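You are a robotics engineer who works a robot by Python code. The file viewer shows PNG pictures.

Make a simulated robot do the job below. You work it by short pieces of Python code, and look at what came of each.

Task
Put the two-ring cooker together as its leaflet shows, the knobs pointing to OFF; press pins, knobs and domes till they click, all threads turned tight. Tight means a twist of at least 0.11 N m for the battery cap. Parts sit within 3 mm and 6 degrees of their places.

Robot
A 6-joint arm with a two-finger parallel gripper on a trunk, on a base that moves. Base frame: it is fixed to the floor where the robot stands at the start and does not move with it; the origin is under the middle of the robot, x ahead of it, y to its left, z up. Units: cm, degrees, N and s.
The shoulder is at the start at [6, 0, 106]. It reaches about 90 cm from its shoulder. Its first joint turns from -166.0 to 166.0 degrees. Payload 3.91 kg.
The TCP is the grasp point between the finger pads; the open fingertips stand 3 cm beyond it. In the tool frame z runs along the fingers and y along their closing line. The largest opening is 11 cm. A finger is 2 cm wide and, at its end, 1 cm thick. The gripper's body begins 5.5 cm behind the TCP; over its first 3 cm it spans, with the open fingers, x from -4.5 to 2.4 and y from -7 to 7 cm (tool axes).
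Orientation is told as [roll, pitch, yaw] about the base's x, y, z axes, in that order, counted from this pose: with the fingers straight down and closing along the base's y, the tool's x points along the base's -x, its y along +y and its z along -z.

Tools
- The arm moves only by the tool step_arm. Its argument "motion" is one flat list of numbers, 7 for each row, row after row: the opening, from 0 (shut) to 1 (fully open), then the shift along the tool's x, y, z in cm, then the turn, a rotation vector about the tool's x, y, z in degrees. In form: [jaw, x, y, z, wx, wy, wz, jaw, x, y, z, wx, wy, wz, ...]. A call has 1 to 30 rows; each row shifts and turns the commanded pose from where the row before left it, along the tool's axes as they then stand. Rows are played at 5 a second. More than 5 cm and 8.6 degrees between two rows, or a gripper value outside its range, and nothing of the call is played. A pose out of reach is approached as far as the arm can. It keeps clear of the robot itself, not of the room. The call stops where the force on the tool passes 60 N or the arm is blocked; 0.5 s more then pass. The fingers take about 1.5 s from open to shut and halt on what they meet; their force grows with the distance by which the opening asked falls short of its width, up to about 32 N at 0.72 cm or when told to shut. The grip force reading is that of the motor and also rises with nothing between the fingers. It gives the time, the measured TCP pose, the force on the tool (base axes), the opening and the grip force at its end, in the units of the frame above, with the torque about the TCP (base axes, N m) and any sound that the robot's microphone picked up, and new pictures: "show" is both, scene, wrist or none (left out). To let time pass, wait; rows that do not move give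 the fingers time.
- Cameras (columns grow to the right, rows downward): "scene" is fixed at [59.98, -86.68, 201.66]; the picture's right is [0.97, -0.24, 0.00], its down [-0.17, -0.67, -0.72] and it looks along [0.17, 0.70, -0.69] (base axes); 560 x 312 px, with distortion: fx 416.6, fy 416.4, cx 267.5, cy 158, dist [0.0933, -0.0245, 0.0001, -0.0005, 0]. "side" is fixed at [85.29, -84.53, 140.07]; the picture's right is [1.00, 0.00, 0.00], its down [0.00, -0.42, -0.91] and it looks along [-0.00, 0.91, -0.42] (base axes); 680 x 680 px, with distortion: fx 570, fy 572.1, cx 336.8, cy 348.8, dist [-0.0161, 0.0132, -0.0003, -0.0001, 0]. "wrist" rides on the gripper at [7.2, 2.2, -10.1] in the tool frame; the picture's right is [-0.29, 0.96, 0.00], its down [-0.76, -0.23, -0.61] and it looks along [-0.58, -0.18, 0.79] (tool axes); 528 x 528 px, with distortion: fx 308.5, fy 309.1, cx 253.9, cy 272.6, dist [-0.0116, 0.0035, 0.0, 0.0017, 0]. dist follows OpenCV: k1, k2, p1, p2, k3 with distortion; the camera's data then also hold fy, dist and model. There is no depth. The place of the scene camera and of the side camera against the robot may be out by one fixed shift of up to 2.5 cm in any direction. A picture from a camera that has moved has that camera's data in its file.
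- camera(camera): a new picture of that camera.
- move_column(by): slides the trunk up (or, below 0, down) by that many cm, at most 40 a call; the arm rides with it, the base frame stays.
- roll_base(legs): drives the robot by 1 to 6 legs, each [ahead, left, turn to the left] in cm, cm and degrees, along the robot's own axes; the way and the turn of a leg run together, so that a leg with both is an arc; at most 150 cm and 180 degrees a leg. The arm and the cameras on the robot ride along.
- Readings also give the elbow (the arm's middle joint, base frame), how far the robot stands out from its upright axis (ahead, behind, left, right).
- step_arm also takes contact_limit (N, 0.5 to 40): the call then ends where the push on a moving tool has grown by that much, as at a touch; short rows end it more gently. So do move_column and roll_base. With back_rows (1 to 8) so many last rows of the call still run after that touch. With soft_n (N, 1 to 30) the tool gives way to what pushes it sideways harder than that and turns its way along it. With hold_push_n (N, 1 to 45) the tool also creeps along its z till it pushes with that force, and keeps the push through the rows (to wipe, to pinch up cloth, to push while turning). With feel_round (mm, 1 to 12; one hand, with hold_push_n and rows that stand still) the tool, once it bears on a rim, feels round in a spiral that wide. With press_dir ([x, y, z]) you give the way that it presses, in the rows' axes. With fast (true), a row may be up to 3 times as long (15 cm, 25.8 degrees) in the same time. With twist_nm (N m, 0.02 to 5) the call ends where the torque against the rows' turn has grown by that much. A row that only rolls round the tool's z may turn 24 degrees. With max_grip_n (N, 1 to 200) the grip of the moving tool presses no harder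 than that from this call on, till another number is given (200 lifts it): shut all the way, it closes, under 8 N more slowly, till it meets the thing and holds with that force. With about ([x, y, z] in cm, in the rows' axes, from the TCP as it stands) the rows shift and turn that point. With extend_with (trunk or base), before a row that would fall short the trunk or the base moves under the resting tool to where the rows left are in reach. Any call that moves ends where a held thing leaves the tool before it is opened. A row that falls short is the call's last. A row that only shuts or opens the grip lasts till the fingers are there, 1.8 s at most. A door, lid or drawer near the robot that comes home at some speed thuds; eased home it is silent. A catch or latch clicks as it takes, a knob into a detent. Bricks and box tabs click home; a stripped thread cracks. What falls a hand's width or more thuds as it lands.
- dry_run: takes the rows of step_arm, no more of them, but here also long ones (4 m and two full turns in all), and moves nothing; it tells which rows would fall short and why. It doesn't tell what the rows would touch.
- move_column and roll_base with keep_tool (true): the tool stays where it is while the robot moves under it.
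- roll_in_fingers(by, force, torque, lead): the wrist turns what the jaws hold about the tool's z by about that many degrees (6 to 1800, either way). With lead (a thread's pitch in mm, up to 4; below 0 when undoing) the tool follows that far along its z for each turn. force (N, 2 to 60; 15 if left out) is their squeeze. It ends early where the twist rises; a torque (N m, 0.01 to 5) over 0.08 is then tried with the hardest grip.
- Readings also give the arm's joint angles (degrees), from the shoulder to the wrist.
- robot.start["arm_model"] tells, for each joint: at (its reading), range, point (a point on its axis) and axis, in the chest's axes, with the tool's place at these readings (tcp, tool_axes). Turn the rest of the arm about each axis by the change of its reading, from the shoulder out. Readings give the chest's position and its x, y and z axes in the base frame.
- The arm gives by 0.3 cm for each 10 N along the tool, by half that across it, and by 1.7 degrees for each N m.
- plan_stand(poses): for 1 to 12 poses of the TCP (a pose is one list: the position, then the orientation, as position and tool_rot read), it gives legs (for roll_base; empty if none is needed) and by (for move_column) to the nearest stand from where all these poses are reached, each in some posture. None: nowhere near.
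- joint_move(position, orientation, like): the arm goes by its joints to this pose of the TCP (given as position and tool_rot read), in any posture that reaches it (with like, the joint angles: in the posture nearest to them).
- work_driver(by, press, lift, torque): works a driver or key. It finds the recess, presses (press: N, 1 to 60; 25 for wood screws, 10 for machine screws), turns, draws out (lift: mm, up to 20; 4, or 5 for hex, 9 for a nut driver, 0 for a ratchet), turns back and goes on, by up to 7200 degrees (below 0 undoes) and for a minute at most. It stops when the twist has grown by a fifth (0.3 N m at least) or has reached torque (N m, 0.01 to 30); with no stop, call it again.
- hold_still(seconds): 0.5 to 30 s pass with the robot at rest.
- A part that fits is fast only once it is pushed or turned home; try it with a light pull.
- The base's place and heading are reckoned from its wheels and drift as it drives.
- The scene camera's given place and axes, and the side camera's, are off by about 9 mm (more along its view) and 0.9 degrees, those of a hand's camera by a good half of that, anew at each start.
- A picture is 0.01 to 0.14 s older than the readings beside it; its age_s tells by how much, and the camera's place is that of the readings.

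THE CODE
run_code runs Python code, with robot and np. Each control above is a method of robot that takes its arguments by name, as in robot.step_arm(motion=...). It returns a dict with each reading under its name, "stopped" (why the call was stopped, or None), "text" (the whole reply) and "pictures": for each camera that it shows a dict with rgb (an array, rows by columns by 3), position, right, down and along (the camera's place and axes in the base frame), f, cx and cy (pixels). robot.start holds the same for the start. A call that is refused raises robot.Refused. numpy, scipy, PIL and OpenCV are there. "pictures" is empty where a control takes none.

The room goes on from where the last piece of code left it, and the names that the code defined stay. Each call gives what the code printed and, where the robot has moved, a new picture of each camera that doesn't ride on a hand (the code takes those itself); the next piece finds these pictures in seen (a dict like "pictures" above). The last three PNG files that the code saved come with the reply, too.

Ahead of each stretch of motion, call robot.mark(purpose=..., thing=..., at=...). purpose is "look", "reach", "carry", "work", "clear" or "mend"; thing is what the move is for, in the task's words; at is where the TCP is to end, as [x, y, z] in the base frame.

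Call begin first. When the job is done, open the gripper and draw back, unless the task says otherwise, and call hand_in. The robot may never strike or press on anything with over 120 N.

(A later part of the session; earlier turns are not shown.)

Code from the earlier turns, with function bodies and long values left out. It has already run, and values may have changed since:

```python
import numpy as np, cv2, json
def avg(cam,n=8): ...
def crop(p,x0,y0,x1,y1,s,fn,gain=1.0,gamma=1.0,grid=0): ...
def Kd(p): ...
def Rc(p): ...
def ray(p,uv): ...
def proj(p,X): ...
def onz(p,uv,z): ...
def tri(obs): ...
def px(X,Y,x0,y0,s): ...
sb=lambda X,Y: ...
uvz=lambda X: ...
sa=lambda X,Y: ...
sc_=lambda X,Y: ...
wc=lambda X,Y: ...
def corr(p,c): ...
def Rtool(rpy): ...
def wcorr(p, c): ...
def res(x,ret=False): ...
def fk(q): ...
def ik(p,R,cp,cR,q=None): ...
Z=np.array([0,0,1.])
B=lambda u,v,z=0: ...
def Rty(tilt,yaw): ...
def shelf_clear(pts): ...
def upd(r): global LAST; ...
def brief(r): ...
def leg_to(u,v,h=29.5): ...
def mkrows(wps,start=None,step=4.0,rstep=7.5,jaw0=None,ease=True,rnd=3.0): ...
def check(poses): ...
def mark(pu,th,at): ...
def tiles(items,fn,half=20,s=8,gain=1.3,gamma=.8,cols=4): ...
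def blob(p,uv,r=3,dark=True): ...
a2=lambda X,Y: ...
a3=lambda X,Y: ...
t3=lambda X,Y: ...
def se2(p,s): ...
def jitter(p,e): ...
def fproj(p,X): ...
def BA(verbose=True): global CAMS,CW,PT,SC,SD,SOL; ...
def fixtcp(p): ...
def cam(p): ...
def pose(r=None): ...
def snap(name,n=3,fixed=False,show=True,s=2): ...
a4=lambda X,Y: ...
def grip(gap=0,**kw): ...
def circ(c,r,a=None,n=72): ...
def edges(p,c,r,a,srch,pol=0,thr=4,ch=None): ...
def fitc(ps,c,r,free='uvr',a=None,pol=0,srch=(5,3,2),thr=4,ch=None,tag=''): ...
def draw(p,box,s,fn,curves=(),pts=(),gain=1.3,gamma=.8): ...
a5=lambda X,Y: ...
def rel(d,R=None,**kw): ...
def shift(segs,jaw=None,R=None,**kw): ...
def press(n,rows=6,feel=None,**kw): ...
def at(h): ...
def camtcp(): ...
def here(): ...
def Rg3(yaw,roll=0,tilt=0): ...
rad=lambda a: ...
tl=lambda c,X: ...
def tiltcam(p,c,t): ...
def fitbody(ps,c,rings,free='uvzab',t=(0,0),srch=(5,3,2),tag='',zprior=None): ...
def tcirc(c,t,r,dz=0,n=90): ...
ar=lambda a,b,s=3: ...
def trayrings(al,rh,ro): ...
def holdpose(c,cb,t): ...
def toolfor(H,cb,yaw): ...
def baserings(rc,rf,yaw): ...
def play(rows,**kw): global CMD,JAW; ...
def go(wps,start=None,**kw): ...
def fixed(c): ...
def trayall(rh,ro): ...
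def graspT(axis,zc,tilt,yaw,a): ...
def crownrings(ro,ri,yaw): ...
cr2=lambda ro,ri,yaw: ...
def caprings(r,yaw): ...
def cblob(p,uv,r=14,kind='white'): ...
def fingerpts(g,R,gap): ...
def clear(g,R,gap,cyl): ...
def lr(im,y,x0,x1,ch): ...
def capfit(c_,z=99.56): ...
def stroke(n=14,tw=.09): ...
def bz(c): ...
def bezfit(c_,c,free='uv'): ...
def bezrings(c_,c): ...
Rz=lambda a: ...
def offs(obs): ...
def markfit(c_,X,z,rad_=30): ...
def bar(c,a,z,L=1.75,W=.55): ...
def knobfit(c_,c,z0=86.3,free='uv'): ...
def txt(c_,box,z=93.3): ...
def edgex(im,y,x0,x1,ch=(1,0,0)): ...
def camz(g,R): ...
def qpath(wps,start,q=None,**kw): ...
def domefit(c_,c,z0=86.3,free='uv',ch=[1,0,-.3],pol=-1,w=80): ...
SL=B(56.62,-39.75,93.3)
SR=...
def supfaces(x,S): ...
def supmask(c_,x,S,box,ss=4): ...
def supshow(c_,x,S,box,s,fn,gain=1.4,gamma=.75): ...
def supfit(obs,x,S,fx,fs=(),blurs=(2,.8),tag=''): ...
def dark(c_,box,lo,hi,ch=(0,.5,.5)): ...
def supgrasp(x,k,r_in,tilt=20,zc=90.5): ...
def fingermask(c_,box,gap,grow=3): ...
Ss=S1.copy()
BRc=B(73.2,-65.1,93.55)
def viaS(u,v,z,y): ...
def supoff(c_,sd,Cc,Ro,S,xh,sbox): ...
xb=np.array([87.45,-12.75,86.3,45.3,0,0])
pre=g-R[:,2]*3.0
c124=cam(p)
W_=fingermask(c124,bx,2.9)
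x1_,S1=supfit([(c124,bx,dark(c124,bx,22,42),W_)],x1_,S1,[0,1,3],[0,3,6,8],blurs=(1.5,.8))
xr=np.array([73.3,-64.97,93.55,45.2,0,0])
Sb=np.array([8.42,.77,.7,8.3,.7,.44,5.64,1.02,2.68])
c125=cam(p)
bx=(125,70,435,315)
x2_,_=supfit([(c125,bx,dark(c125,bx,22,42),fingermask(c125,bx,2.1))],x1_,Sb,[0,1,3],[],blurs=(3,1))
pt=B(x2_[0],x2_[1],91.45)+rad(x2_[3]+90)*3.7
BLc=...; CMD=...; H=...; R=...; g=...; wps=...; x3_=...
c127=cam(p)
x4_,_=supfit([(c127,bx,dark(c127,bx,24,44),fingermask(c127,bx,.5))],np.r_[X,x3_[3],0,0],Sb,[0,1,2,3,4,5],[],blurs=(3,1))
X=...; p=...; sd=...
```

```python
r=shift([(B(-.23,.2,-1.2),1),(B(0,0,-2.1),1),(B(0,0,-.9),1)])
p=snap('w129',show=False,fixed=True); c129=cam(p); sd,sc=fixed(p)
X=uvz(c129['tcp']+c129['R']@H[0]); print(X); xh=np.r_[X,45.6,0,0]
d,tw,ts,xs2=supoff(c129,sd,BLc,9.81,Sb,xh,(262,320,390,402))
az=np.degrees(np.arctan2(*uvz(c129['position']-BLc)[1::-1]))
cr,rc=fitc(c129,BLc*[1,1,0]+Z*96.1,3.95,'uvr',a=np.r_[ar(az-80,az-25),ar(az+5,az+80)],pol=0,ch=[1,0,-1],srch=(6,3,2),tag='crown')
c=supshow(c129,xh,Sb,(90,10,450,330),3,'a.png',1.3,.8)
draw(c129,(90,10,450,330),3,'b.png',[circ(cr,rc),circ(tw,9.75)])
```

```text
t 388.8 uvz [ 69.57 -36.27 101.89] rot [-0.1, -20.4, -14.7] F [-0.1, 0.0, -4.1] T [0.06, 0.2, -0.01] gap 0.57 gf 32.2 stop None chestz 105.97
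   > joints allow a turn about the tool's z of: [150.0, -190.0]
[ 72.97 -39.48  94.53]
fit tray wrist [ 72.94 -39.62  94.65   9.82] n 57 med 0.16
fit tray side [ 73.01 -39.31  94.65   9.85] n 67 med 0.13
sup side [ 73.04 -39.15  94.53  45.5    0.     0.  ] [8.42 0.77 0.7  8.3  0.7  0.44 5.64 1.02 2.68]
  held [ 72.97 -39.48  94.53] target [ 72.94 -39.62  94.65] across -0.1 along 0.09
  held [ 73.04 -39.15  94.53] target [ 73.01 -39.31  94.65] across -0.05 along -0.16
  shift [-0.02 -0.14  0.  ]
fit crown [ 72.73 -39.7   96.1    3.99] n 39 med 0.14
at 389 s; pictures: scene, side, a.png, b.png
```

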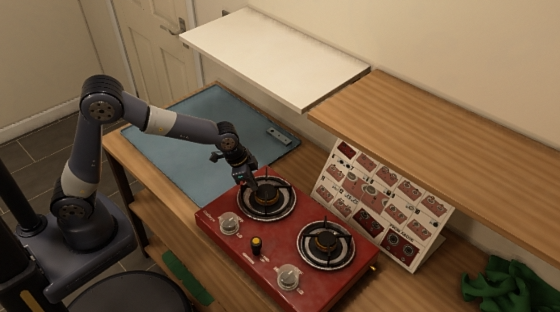

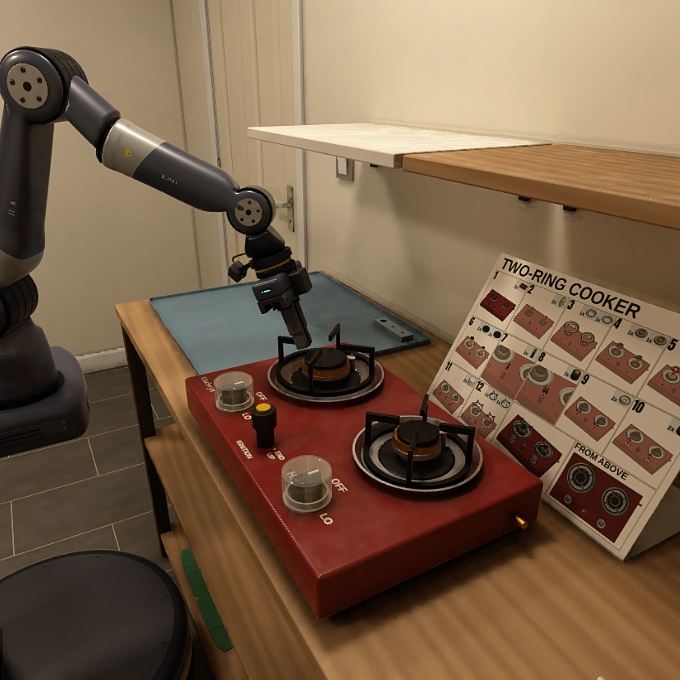

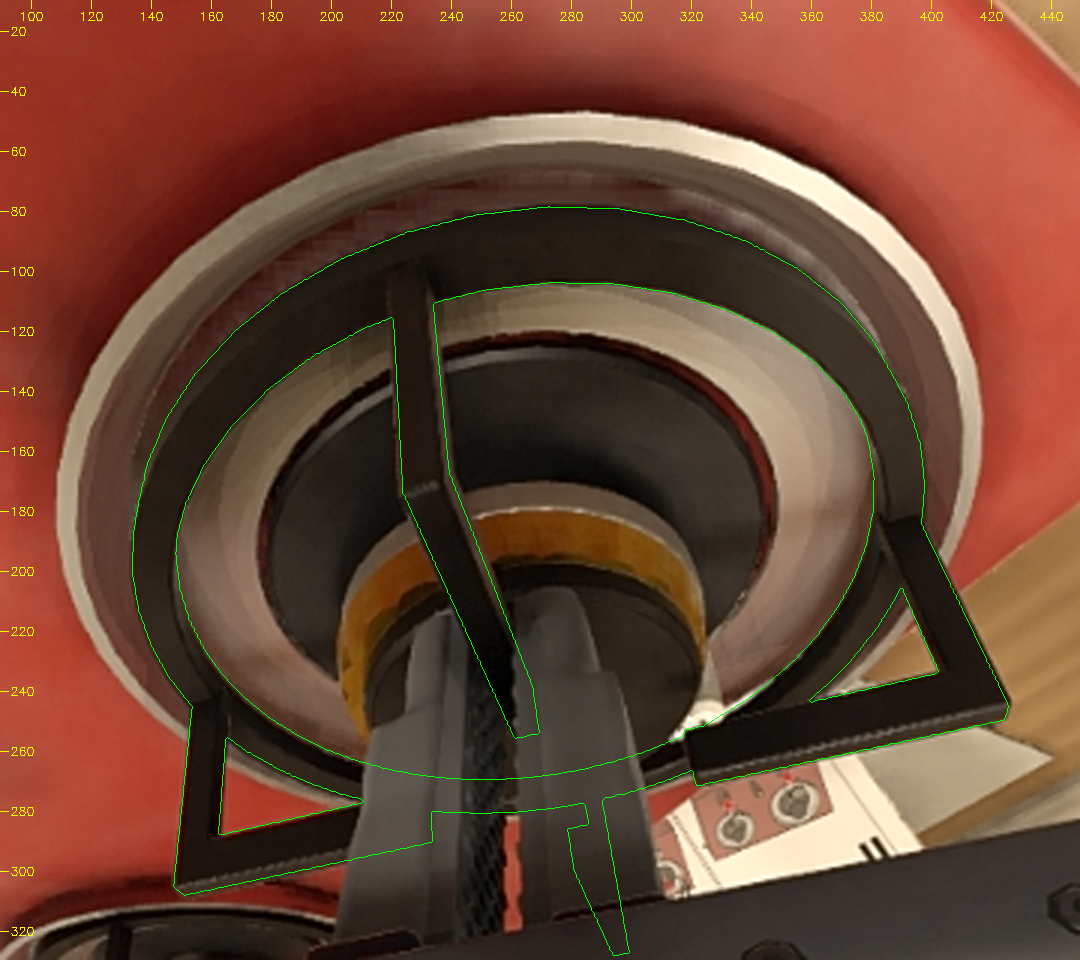

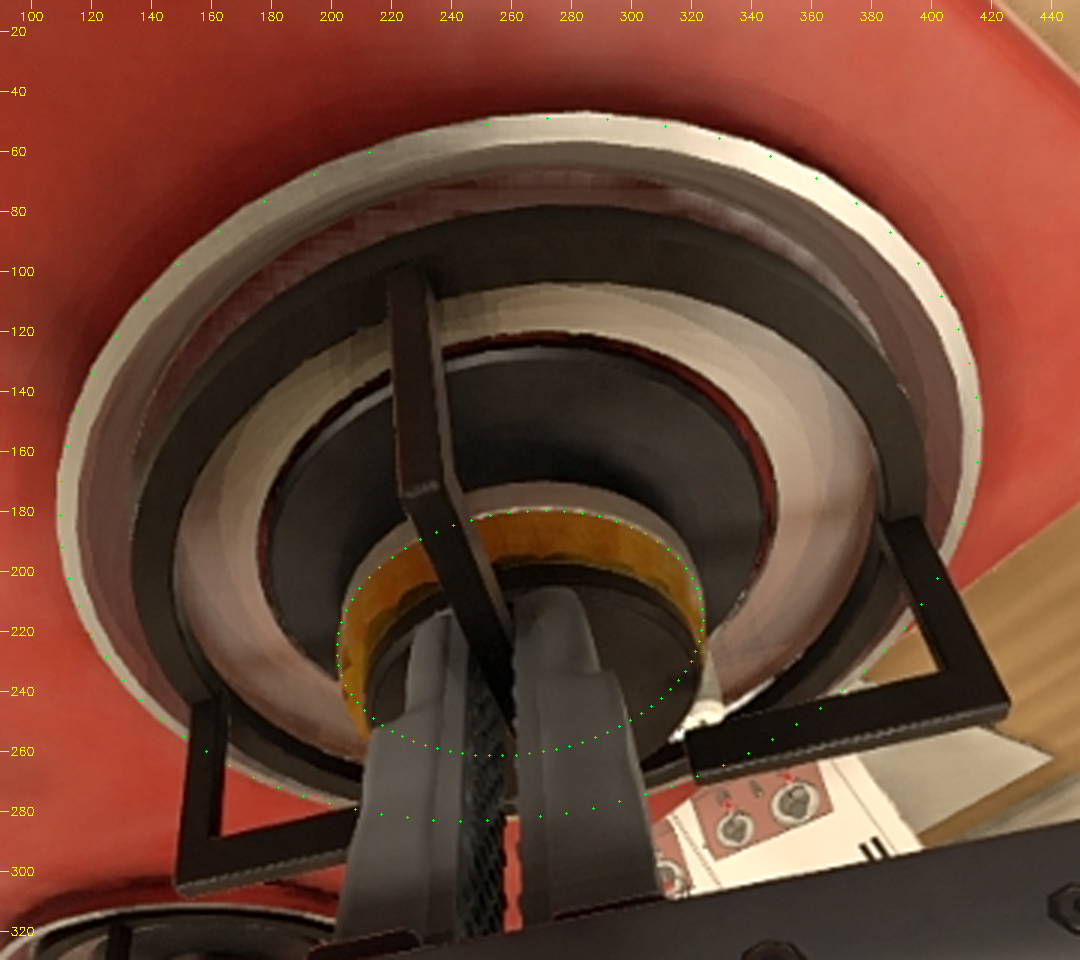

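```python
r=shift([(B(-.05,-.15,-.2),1),(B(0,0,-1.2),6)],contact_limit=4)
p=snap('w130',show=False,fixed=True); c130=cam(p); sd,sc=fixed(p)
X=uvz(c130['tcp']+c130['R']@H[0]); print(X); xh=np.r_[X,45.6,0,0]
d,tw,ts,xs2=supoff(c130,sd,BLc,9.81,Sb,xh,(262,320,390,402))
draw(c130,(90,10,450,330),3,'b.png',[])
```

```text
t 390.7 uvz [ 69.51 -36.37 101.02] rot [0.0, -20.3, -14.9] F [-0.9, -0.4, -3.1] T [0.05, 0.1, 0.0] gap 0.57 gf 31.8 stop stopped in row 7: the force on the tool changed by as much as was asked; the commanded pose now lies on the row's line, as far along as the tool got chestz 105.97
   > joints allow a turn about the tool's z of: [150.0, -190.0]
   > stopped in row 7: the force on the tool changed by as much as was asked; the commanded pose now lies on the row's line, as far along as the tool got
[ 72.88 -39.71  93.63]
fit tray wrist [ 72.91 -39.61  94.65   9.8 ] n 57 med 0.19
fit tray side [ 72.99 -39.34  94.65   9.85] n 67 med 0.13
sup side [ 72.92 -39.38  93.63  45.08   0.     0.  ] [8.42 0.77 0.7  8.3  0.7  0.44 5.64 1.02 2.68]
  held [ 72.88 -39.71  93.63] target [ 72.91 -39.61  94.65] across 0.09 along -0.06
  held [ 72.92 -39.38  93.63] target [ 72.99 -39.34  94.65] across -0.05 along 0.07
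  shift [0.08 0.04 0.  ]
at 391 s; pictures: scene, side, b.png
```

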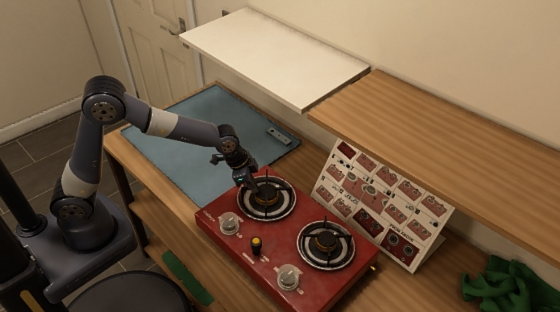

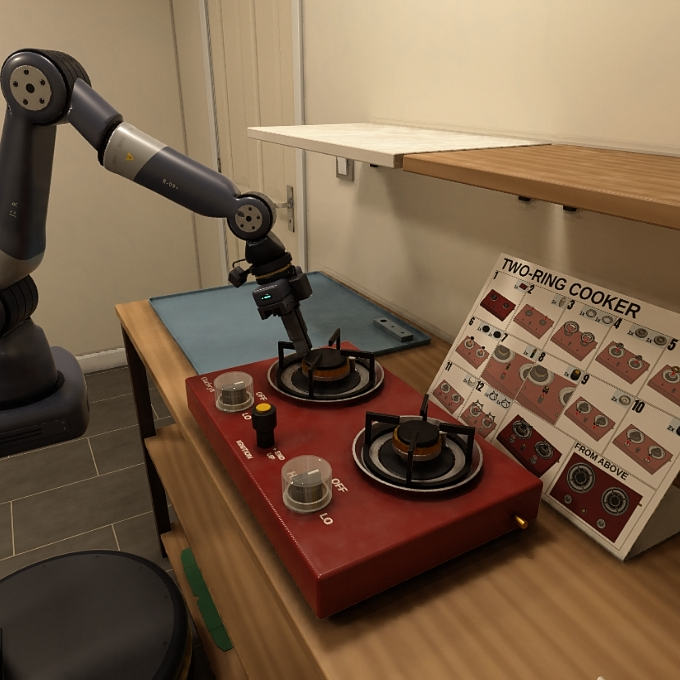

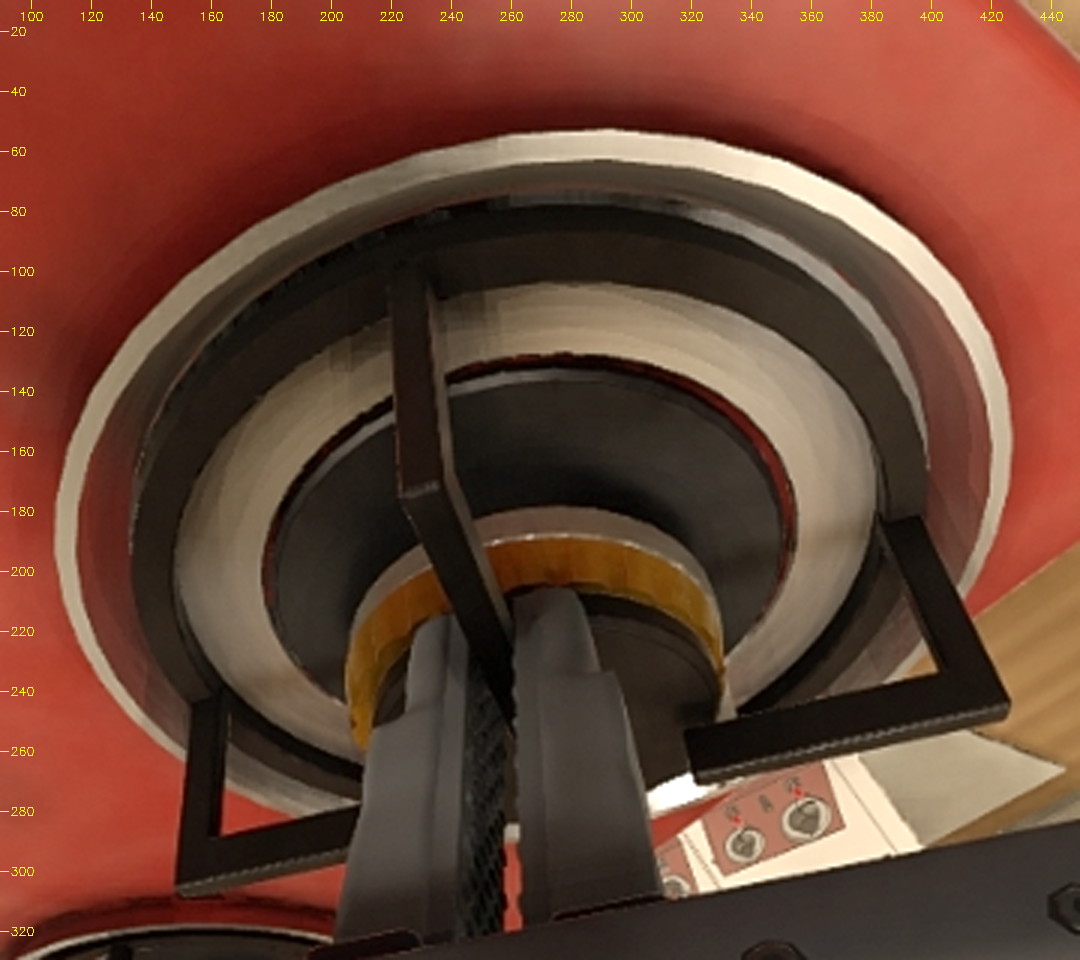

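```python
end=B(56,-25,113)
mark('clear','pan support',list(end))
r=grip(2.4)
CMD=here()
r=go([(CMD[0]+B(-.4,.4,3.6),None,2.4),(end,Rg3(-45,0,20),11)],step=4,rnd=2.2)
p=snap('w131',show=False,fixed=True); c131=cam(p); sd,sc=fixed(p)
crop(c131,0,0,528,380,2,'a.png',1.2,.85,20)
crop(sd,175,310,555,540,3,'b.png',1.3,.8,20)
crop(sc,185,160,395,312,5,'c.png',1.3,.8,10)
```

```text
t 391.3 uvz [ 69.58 -36.48 101.14] rot [0.0, -20.3, -14.9] F [-0.6, 0.3, -0.1] T [0.04, 0.02, -0.01] gap 2.37 gf 0.0 stop None chestz 105.98
   > mean force: [-0.18, 0.11, -0.8]
   > joints allow a turn about the tool's z of: [150.0, -190.0]
rows 7 shelf 11.8 ikerr 0.00 minq3 84 q [ 26.28  -1.68 103.84  -7.66  59.09  22.32]
t 393.8 uvz [ 56.   -25.02 112.95] rot [0.2, -19.7, -15.7] F [0.0, -0.7, 0.0] T [0.04, 0.03, -0.03] gap 11.0 gf 0.0 stop None chestz 105.98
   > joints allow a turn about the tool's z of: [150.0, -190.0]
   miss [ 0.   -0.03 -0.02] [ 0.27  0.25 -0.16]
at 394 s; pictures: scene, side, a.png, b.png, c.png
```

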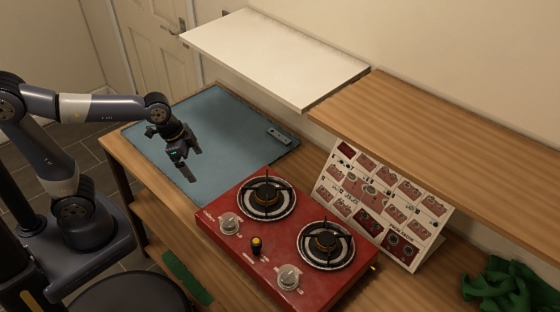

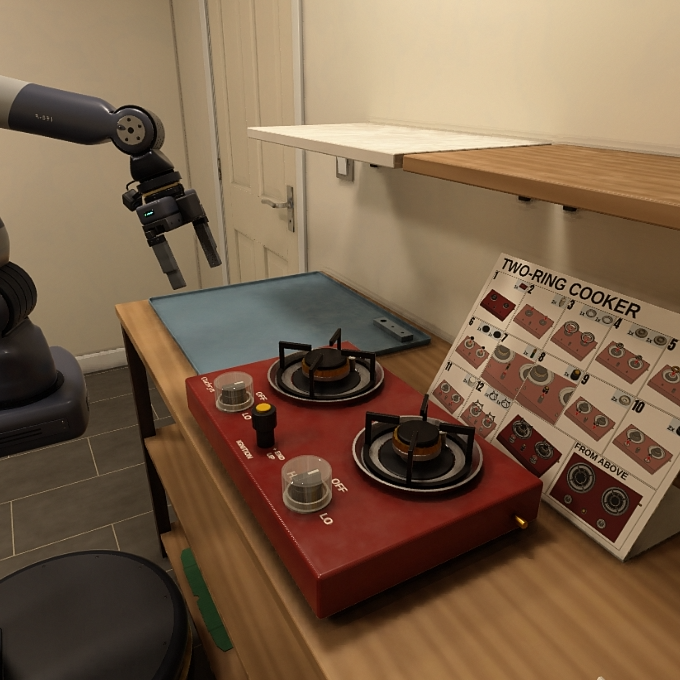

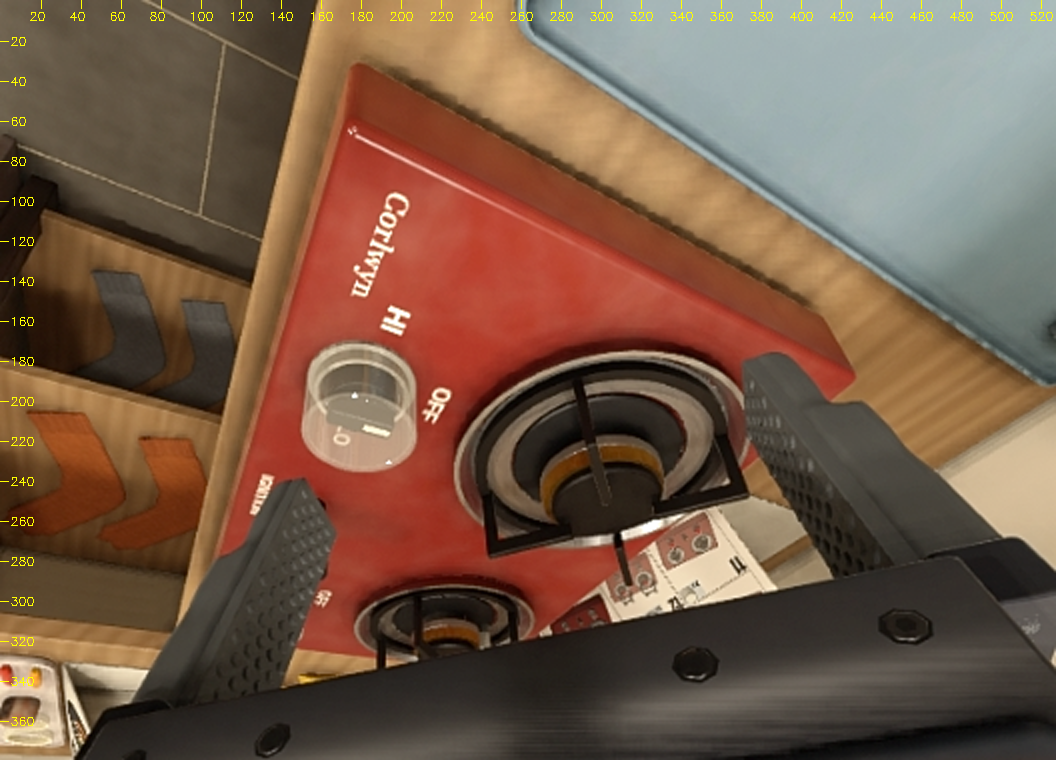

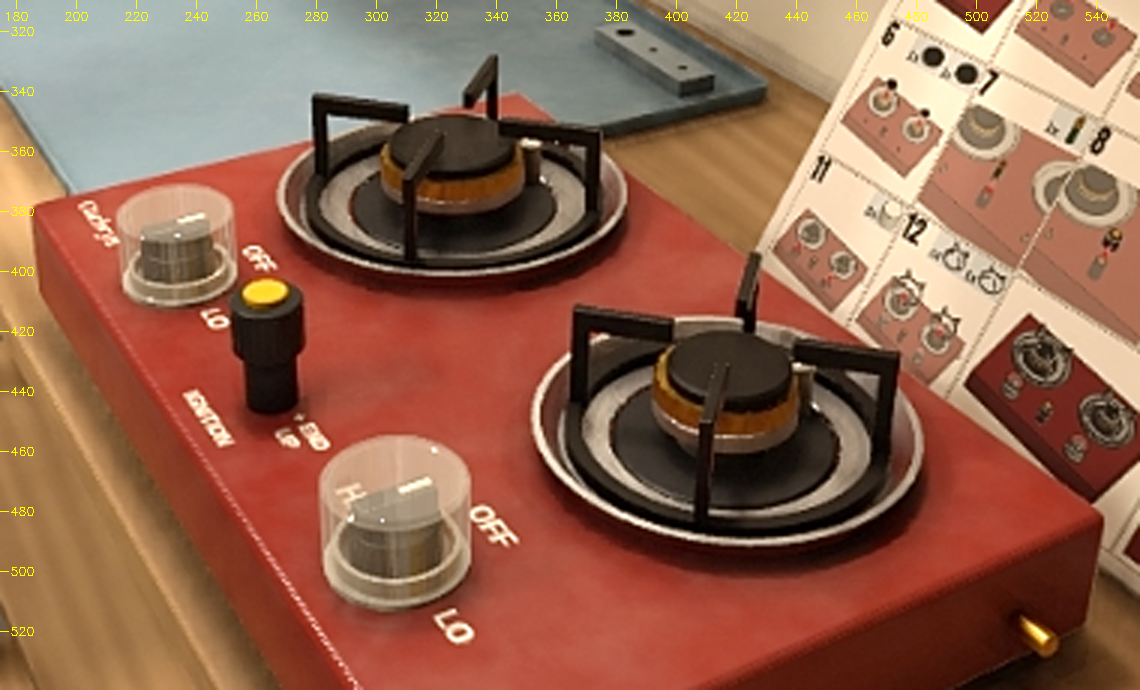

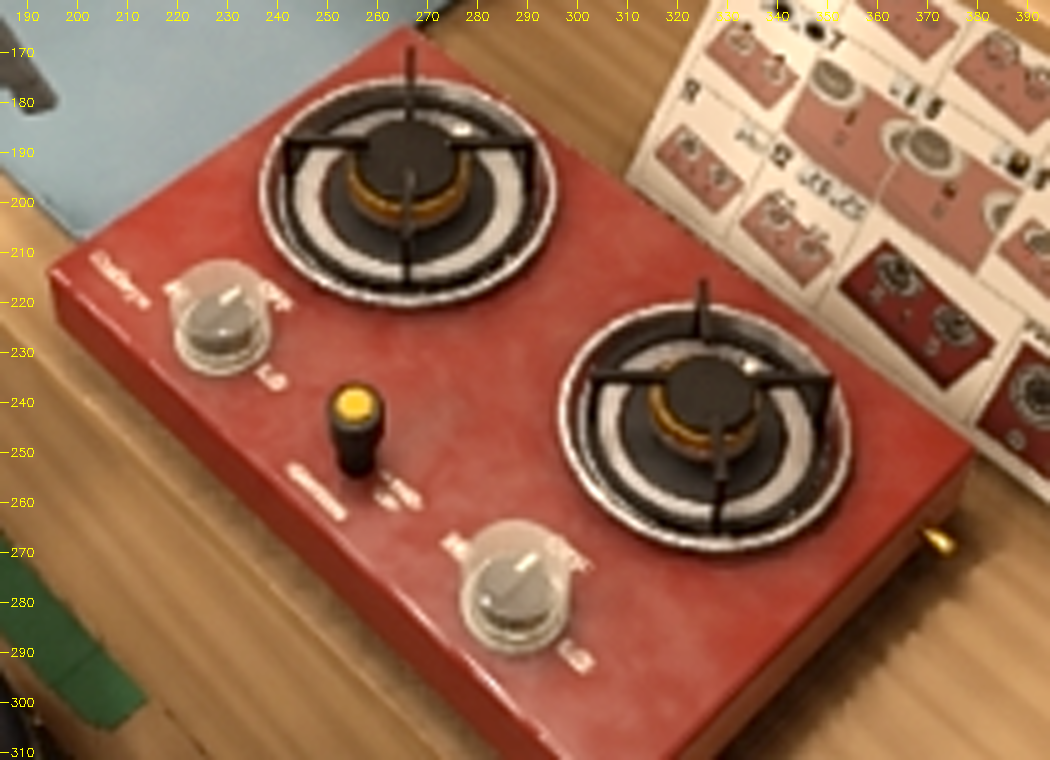

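```python
def finalfit(Cc,Ro,S,sbox,x):
    x0,y0,x1,y1=sbox; im=sd['rgb'][y0:y1,x0:x1].astype(float); D=np.clip((48-im[...,0])/30,0,1)
    hi=x.copy(); m=supmask(sd,x,S,sbox); W=(cv2.dilate((m>.1).astype(np.uint8),np.ones((7,7),np.uint8))>0)*1.
    base=np.zeros_like(W,np.uint8); cv2.fillConvexPoly(base,cv2.convexHull((fproj(sd,np.vstack([circ(Cc*[1,1,0]+Z*93.7,Ro-3.4),circ(Cc*[1,1,0]+Z*97.8,Ro-5.3)]))-[x0,y0]).astype(np.int32)),1)
    W*=1-cv2.dilate(base,np.ones((3,3),np.uint8))
    ts,_=fitc(sd,Cc*[1,1,0]+Z*94.65,Ro,'uvr',a=ar(150,350),pol=-1,ch=[0,1,1],srch=(3,2,1.5),tag='tray')
    return supfit([(sd,sbox,D,W)],x,S,[0,1,3,4,5],[],blurs=(1.2,.8))[0]
xl=finalfit(BLc,9.81,Sb,(262,320,390,402),np.array([72.95,-39.35,93.6,45.3,0,0]))
xr=finalfit(BRc,8.63,Ss,(350,385,490,495),np.array([73.3,-65,93.6,45,0,0]))
for nm,S_ in(('left',SL),('right',SR)):
    X=S_*[1,1,0]+Z*96.7; a=draw(sd,tuple(int(v) for v in np.r_[fproj(sd,X)[0]-22,fproj(sd,X)[0]+22].round()),14,nm+'.png',[np.array([X+rad(.6)*t for t in np.linspace(-1.7,1.7,30)])],gain=1,gamma=1.2)
```

```text
fit tray [ 72.99 -39.34  94.65   9.84] n 67 med 0.13
sup  [ 73.   -39.52  93.6   45.22   0.33   0.12] [8.42 0.77 0.7  8.3  0.7  0.44 5.64 1.02 2.68]
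fit tray [ 73.32 -64.93  94.65   8.66] n 67 med 0.14
sup  [ 73.36 -65.01  93.6   46.11   0.9   -0.6 ] [7.26 0.77 0.7  7.12 0.7  0.44 5.65 1.02 2.71]
at 394 s; pictures: left.png, right.png
```

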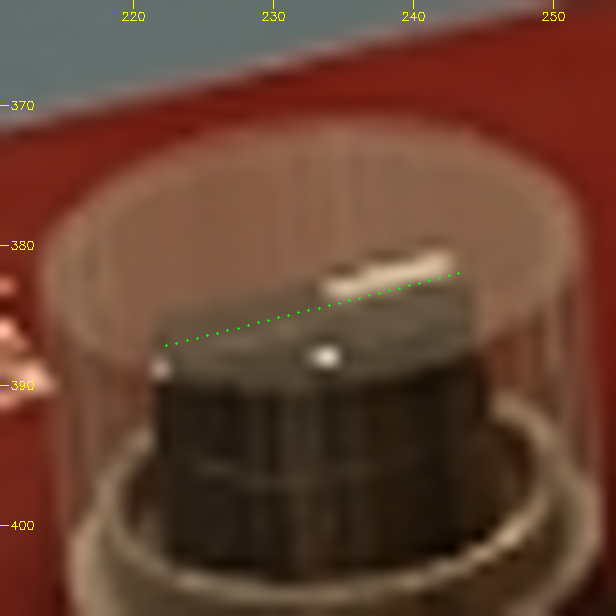

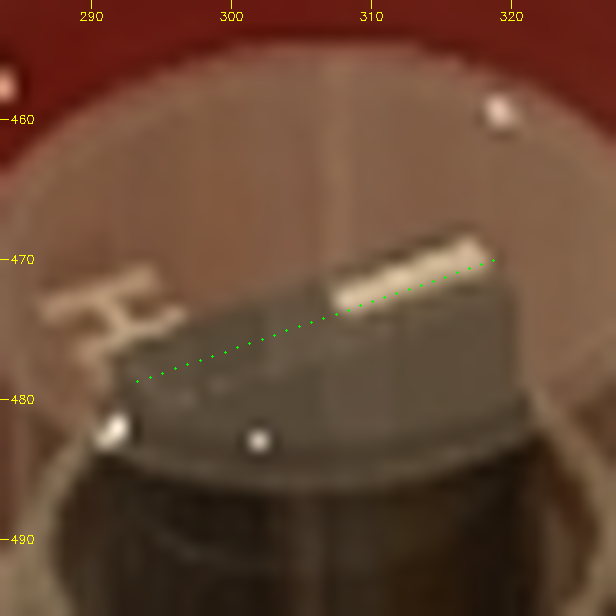

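Request:
hand_in()

```text
Handed in.
```

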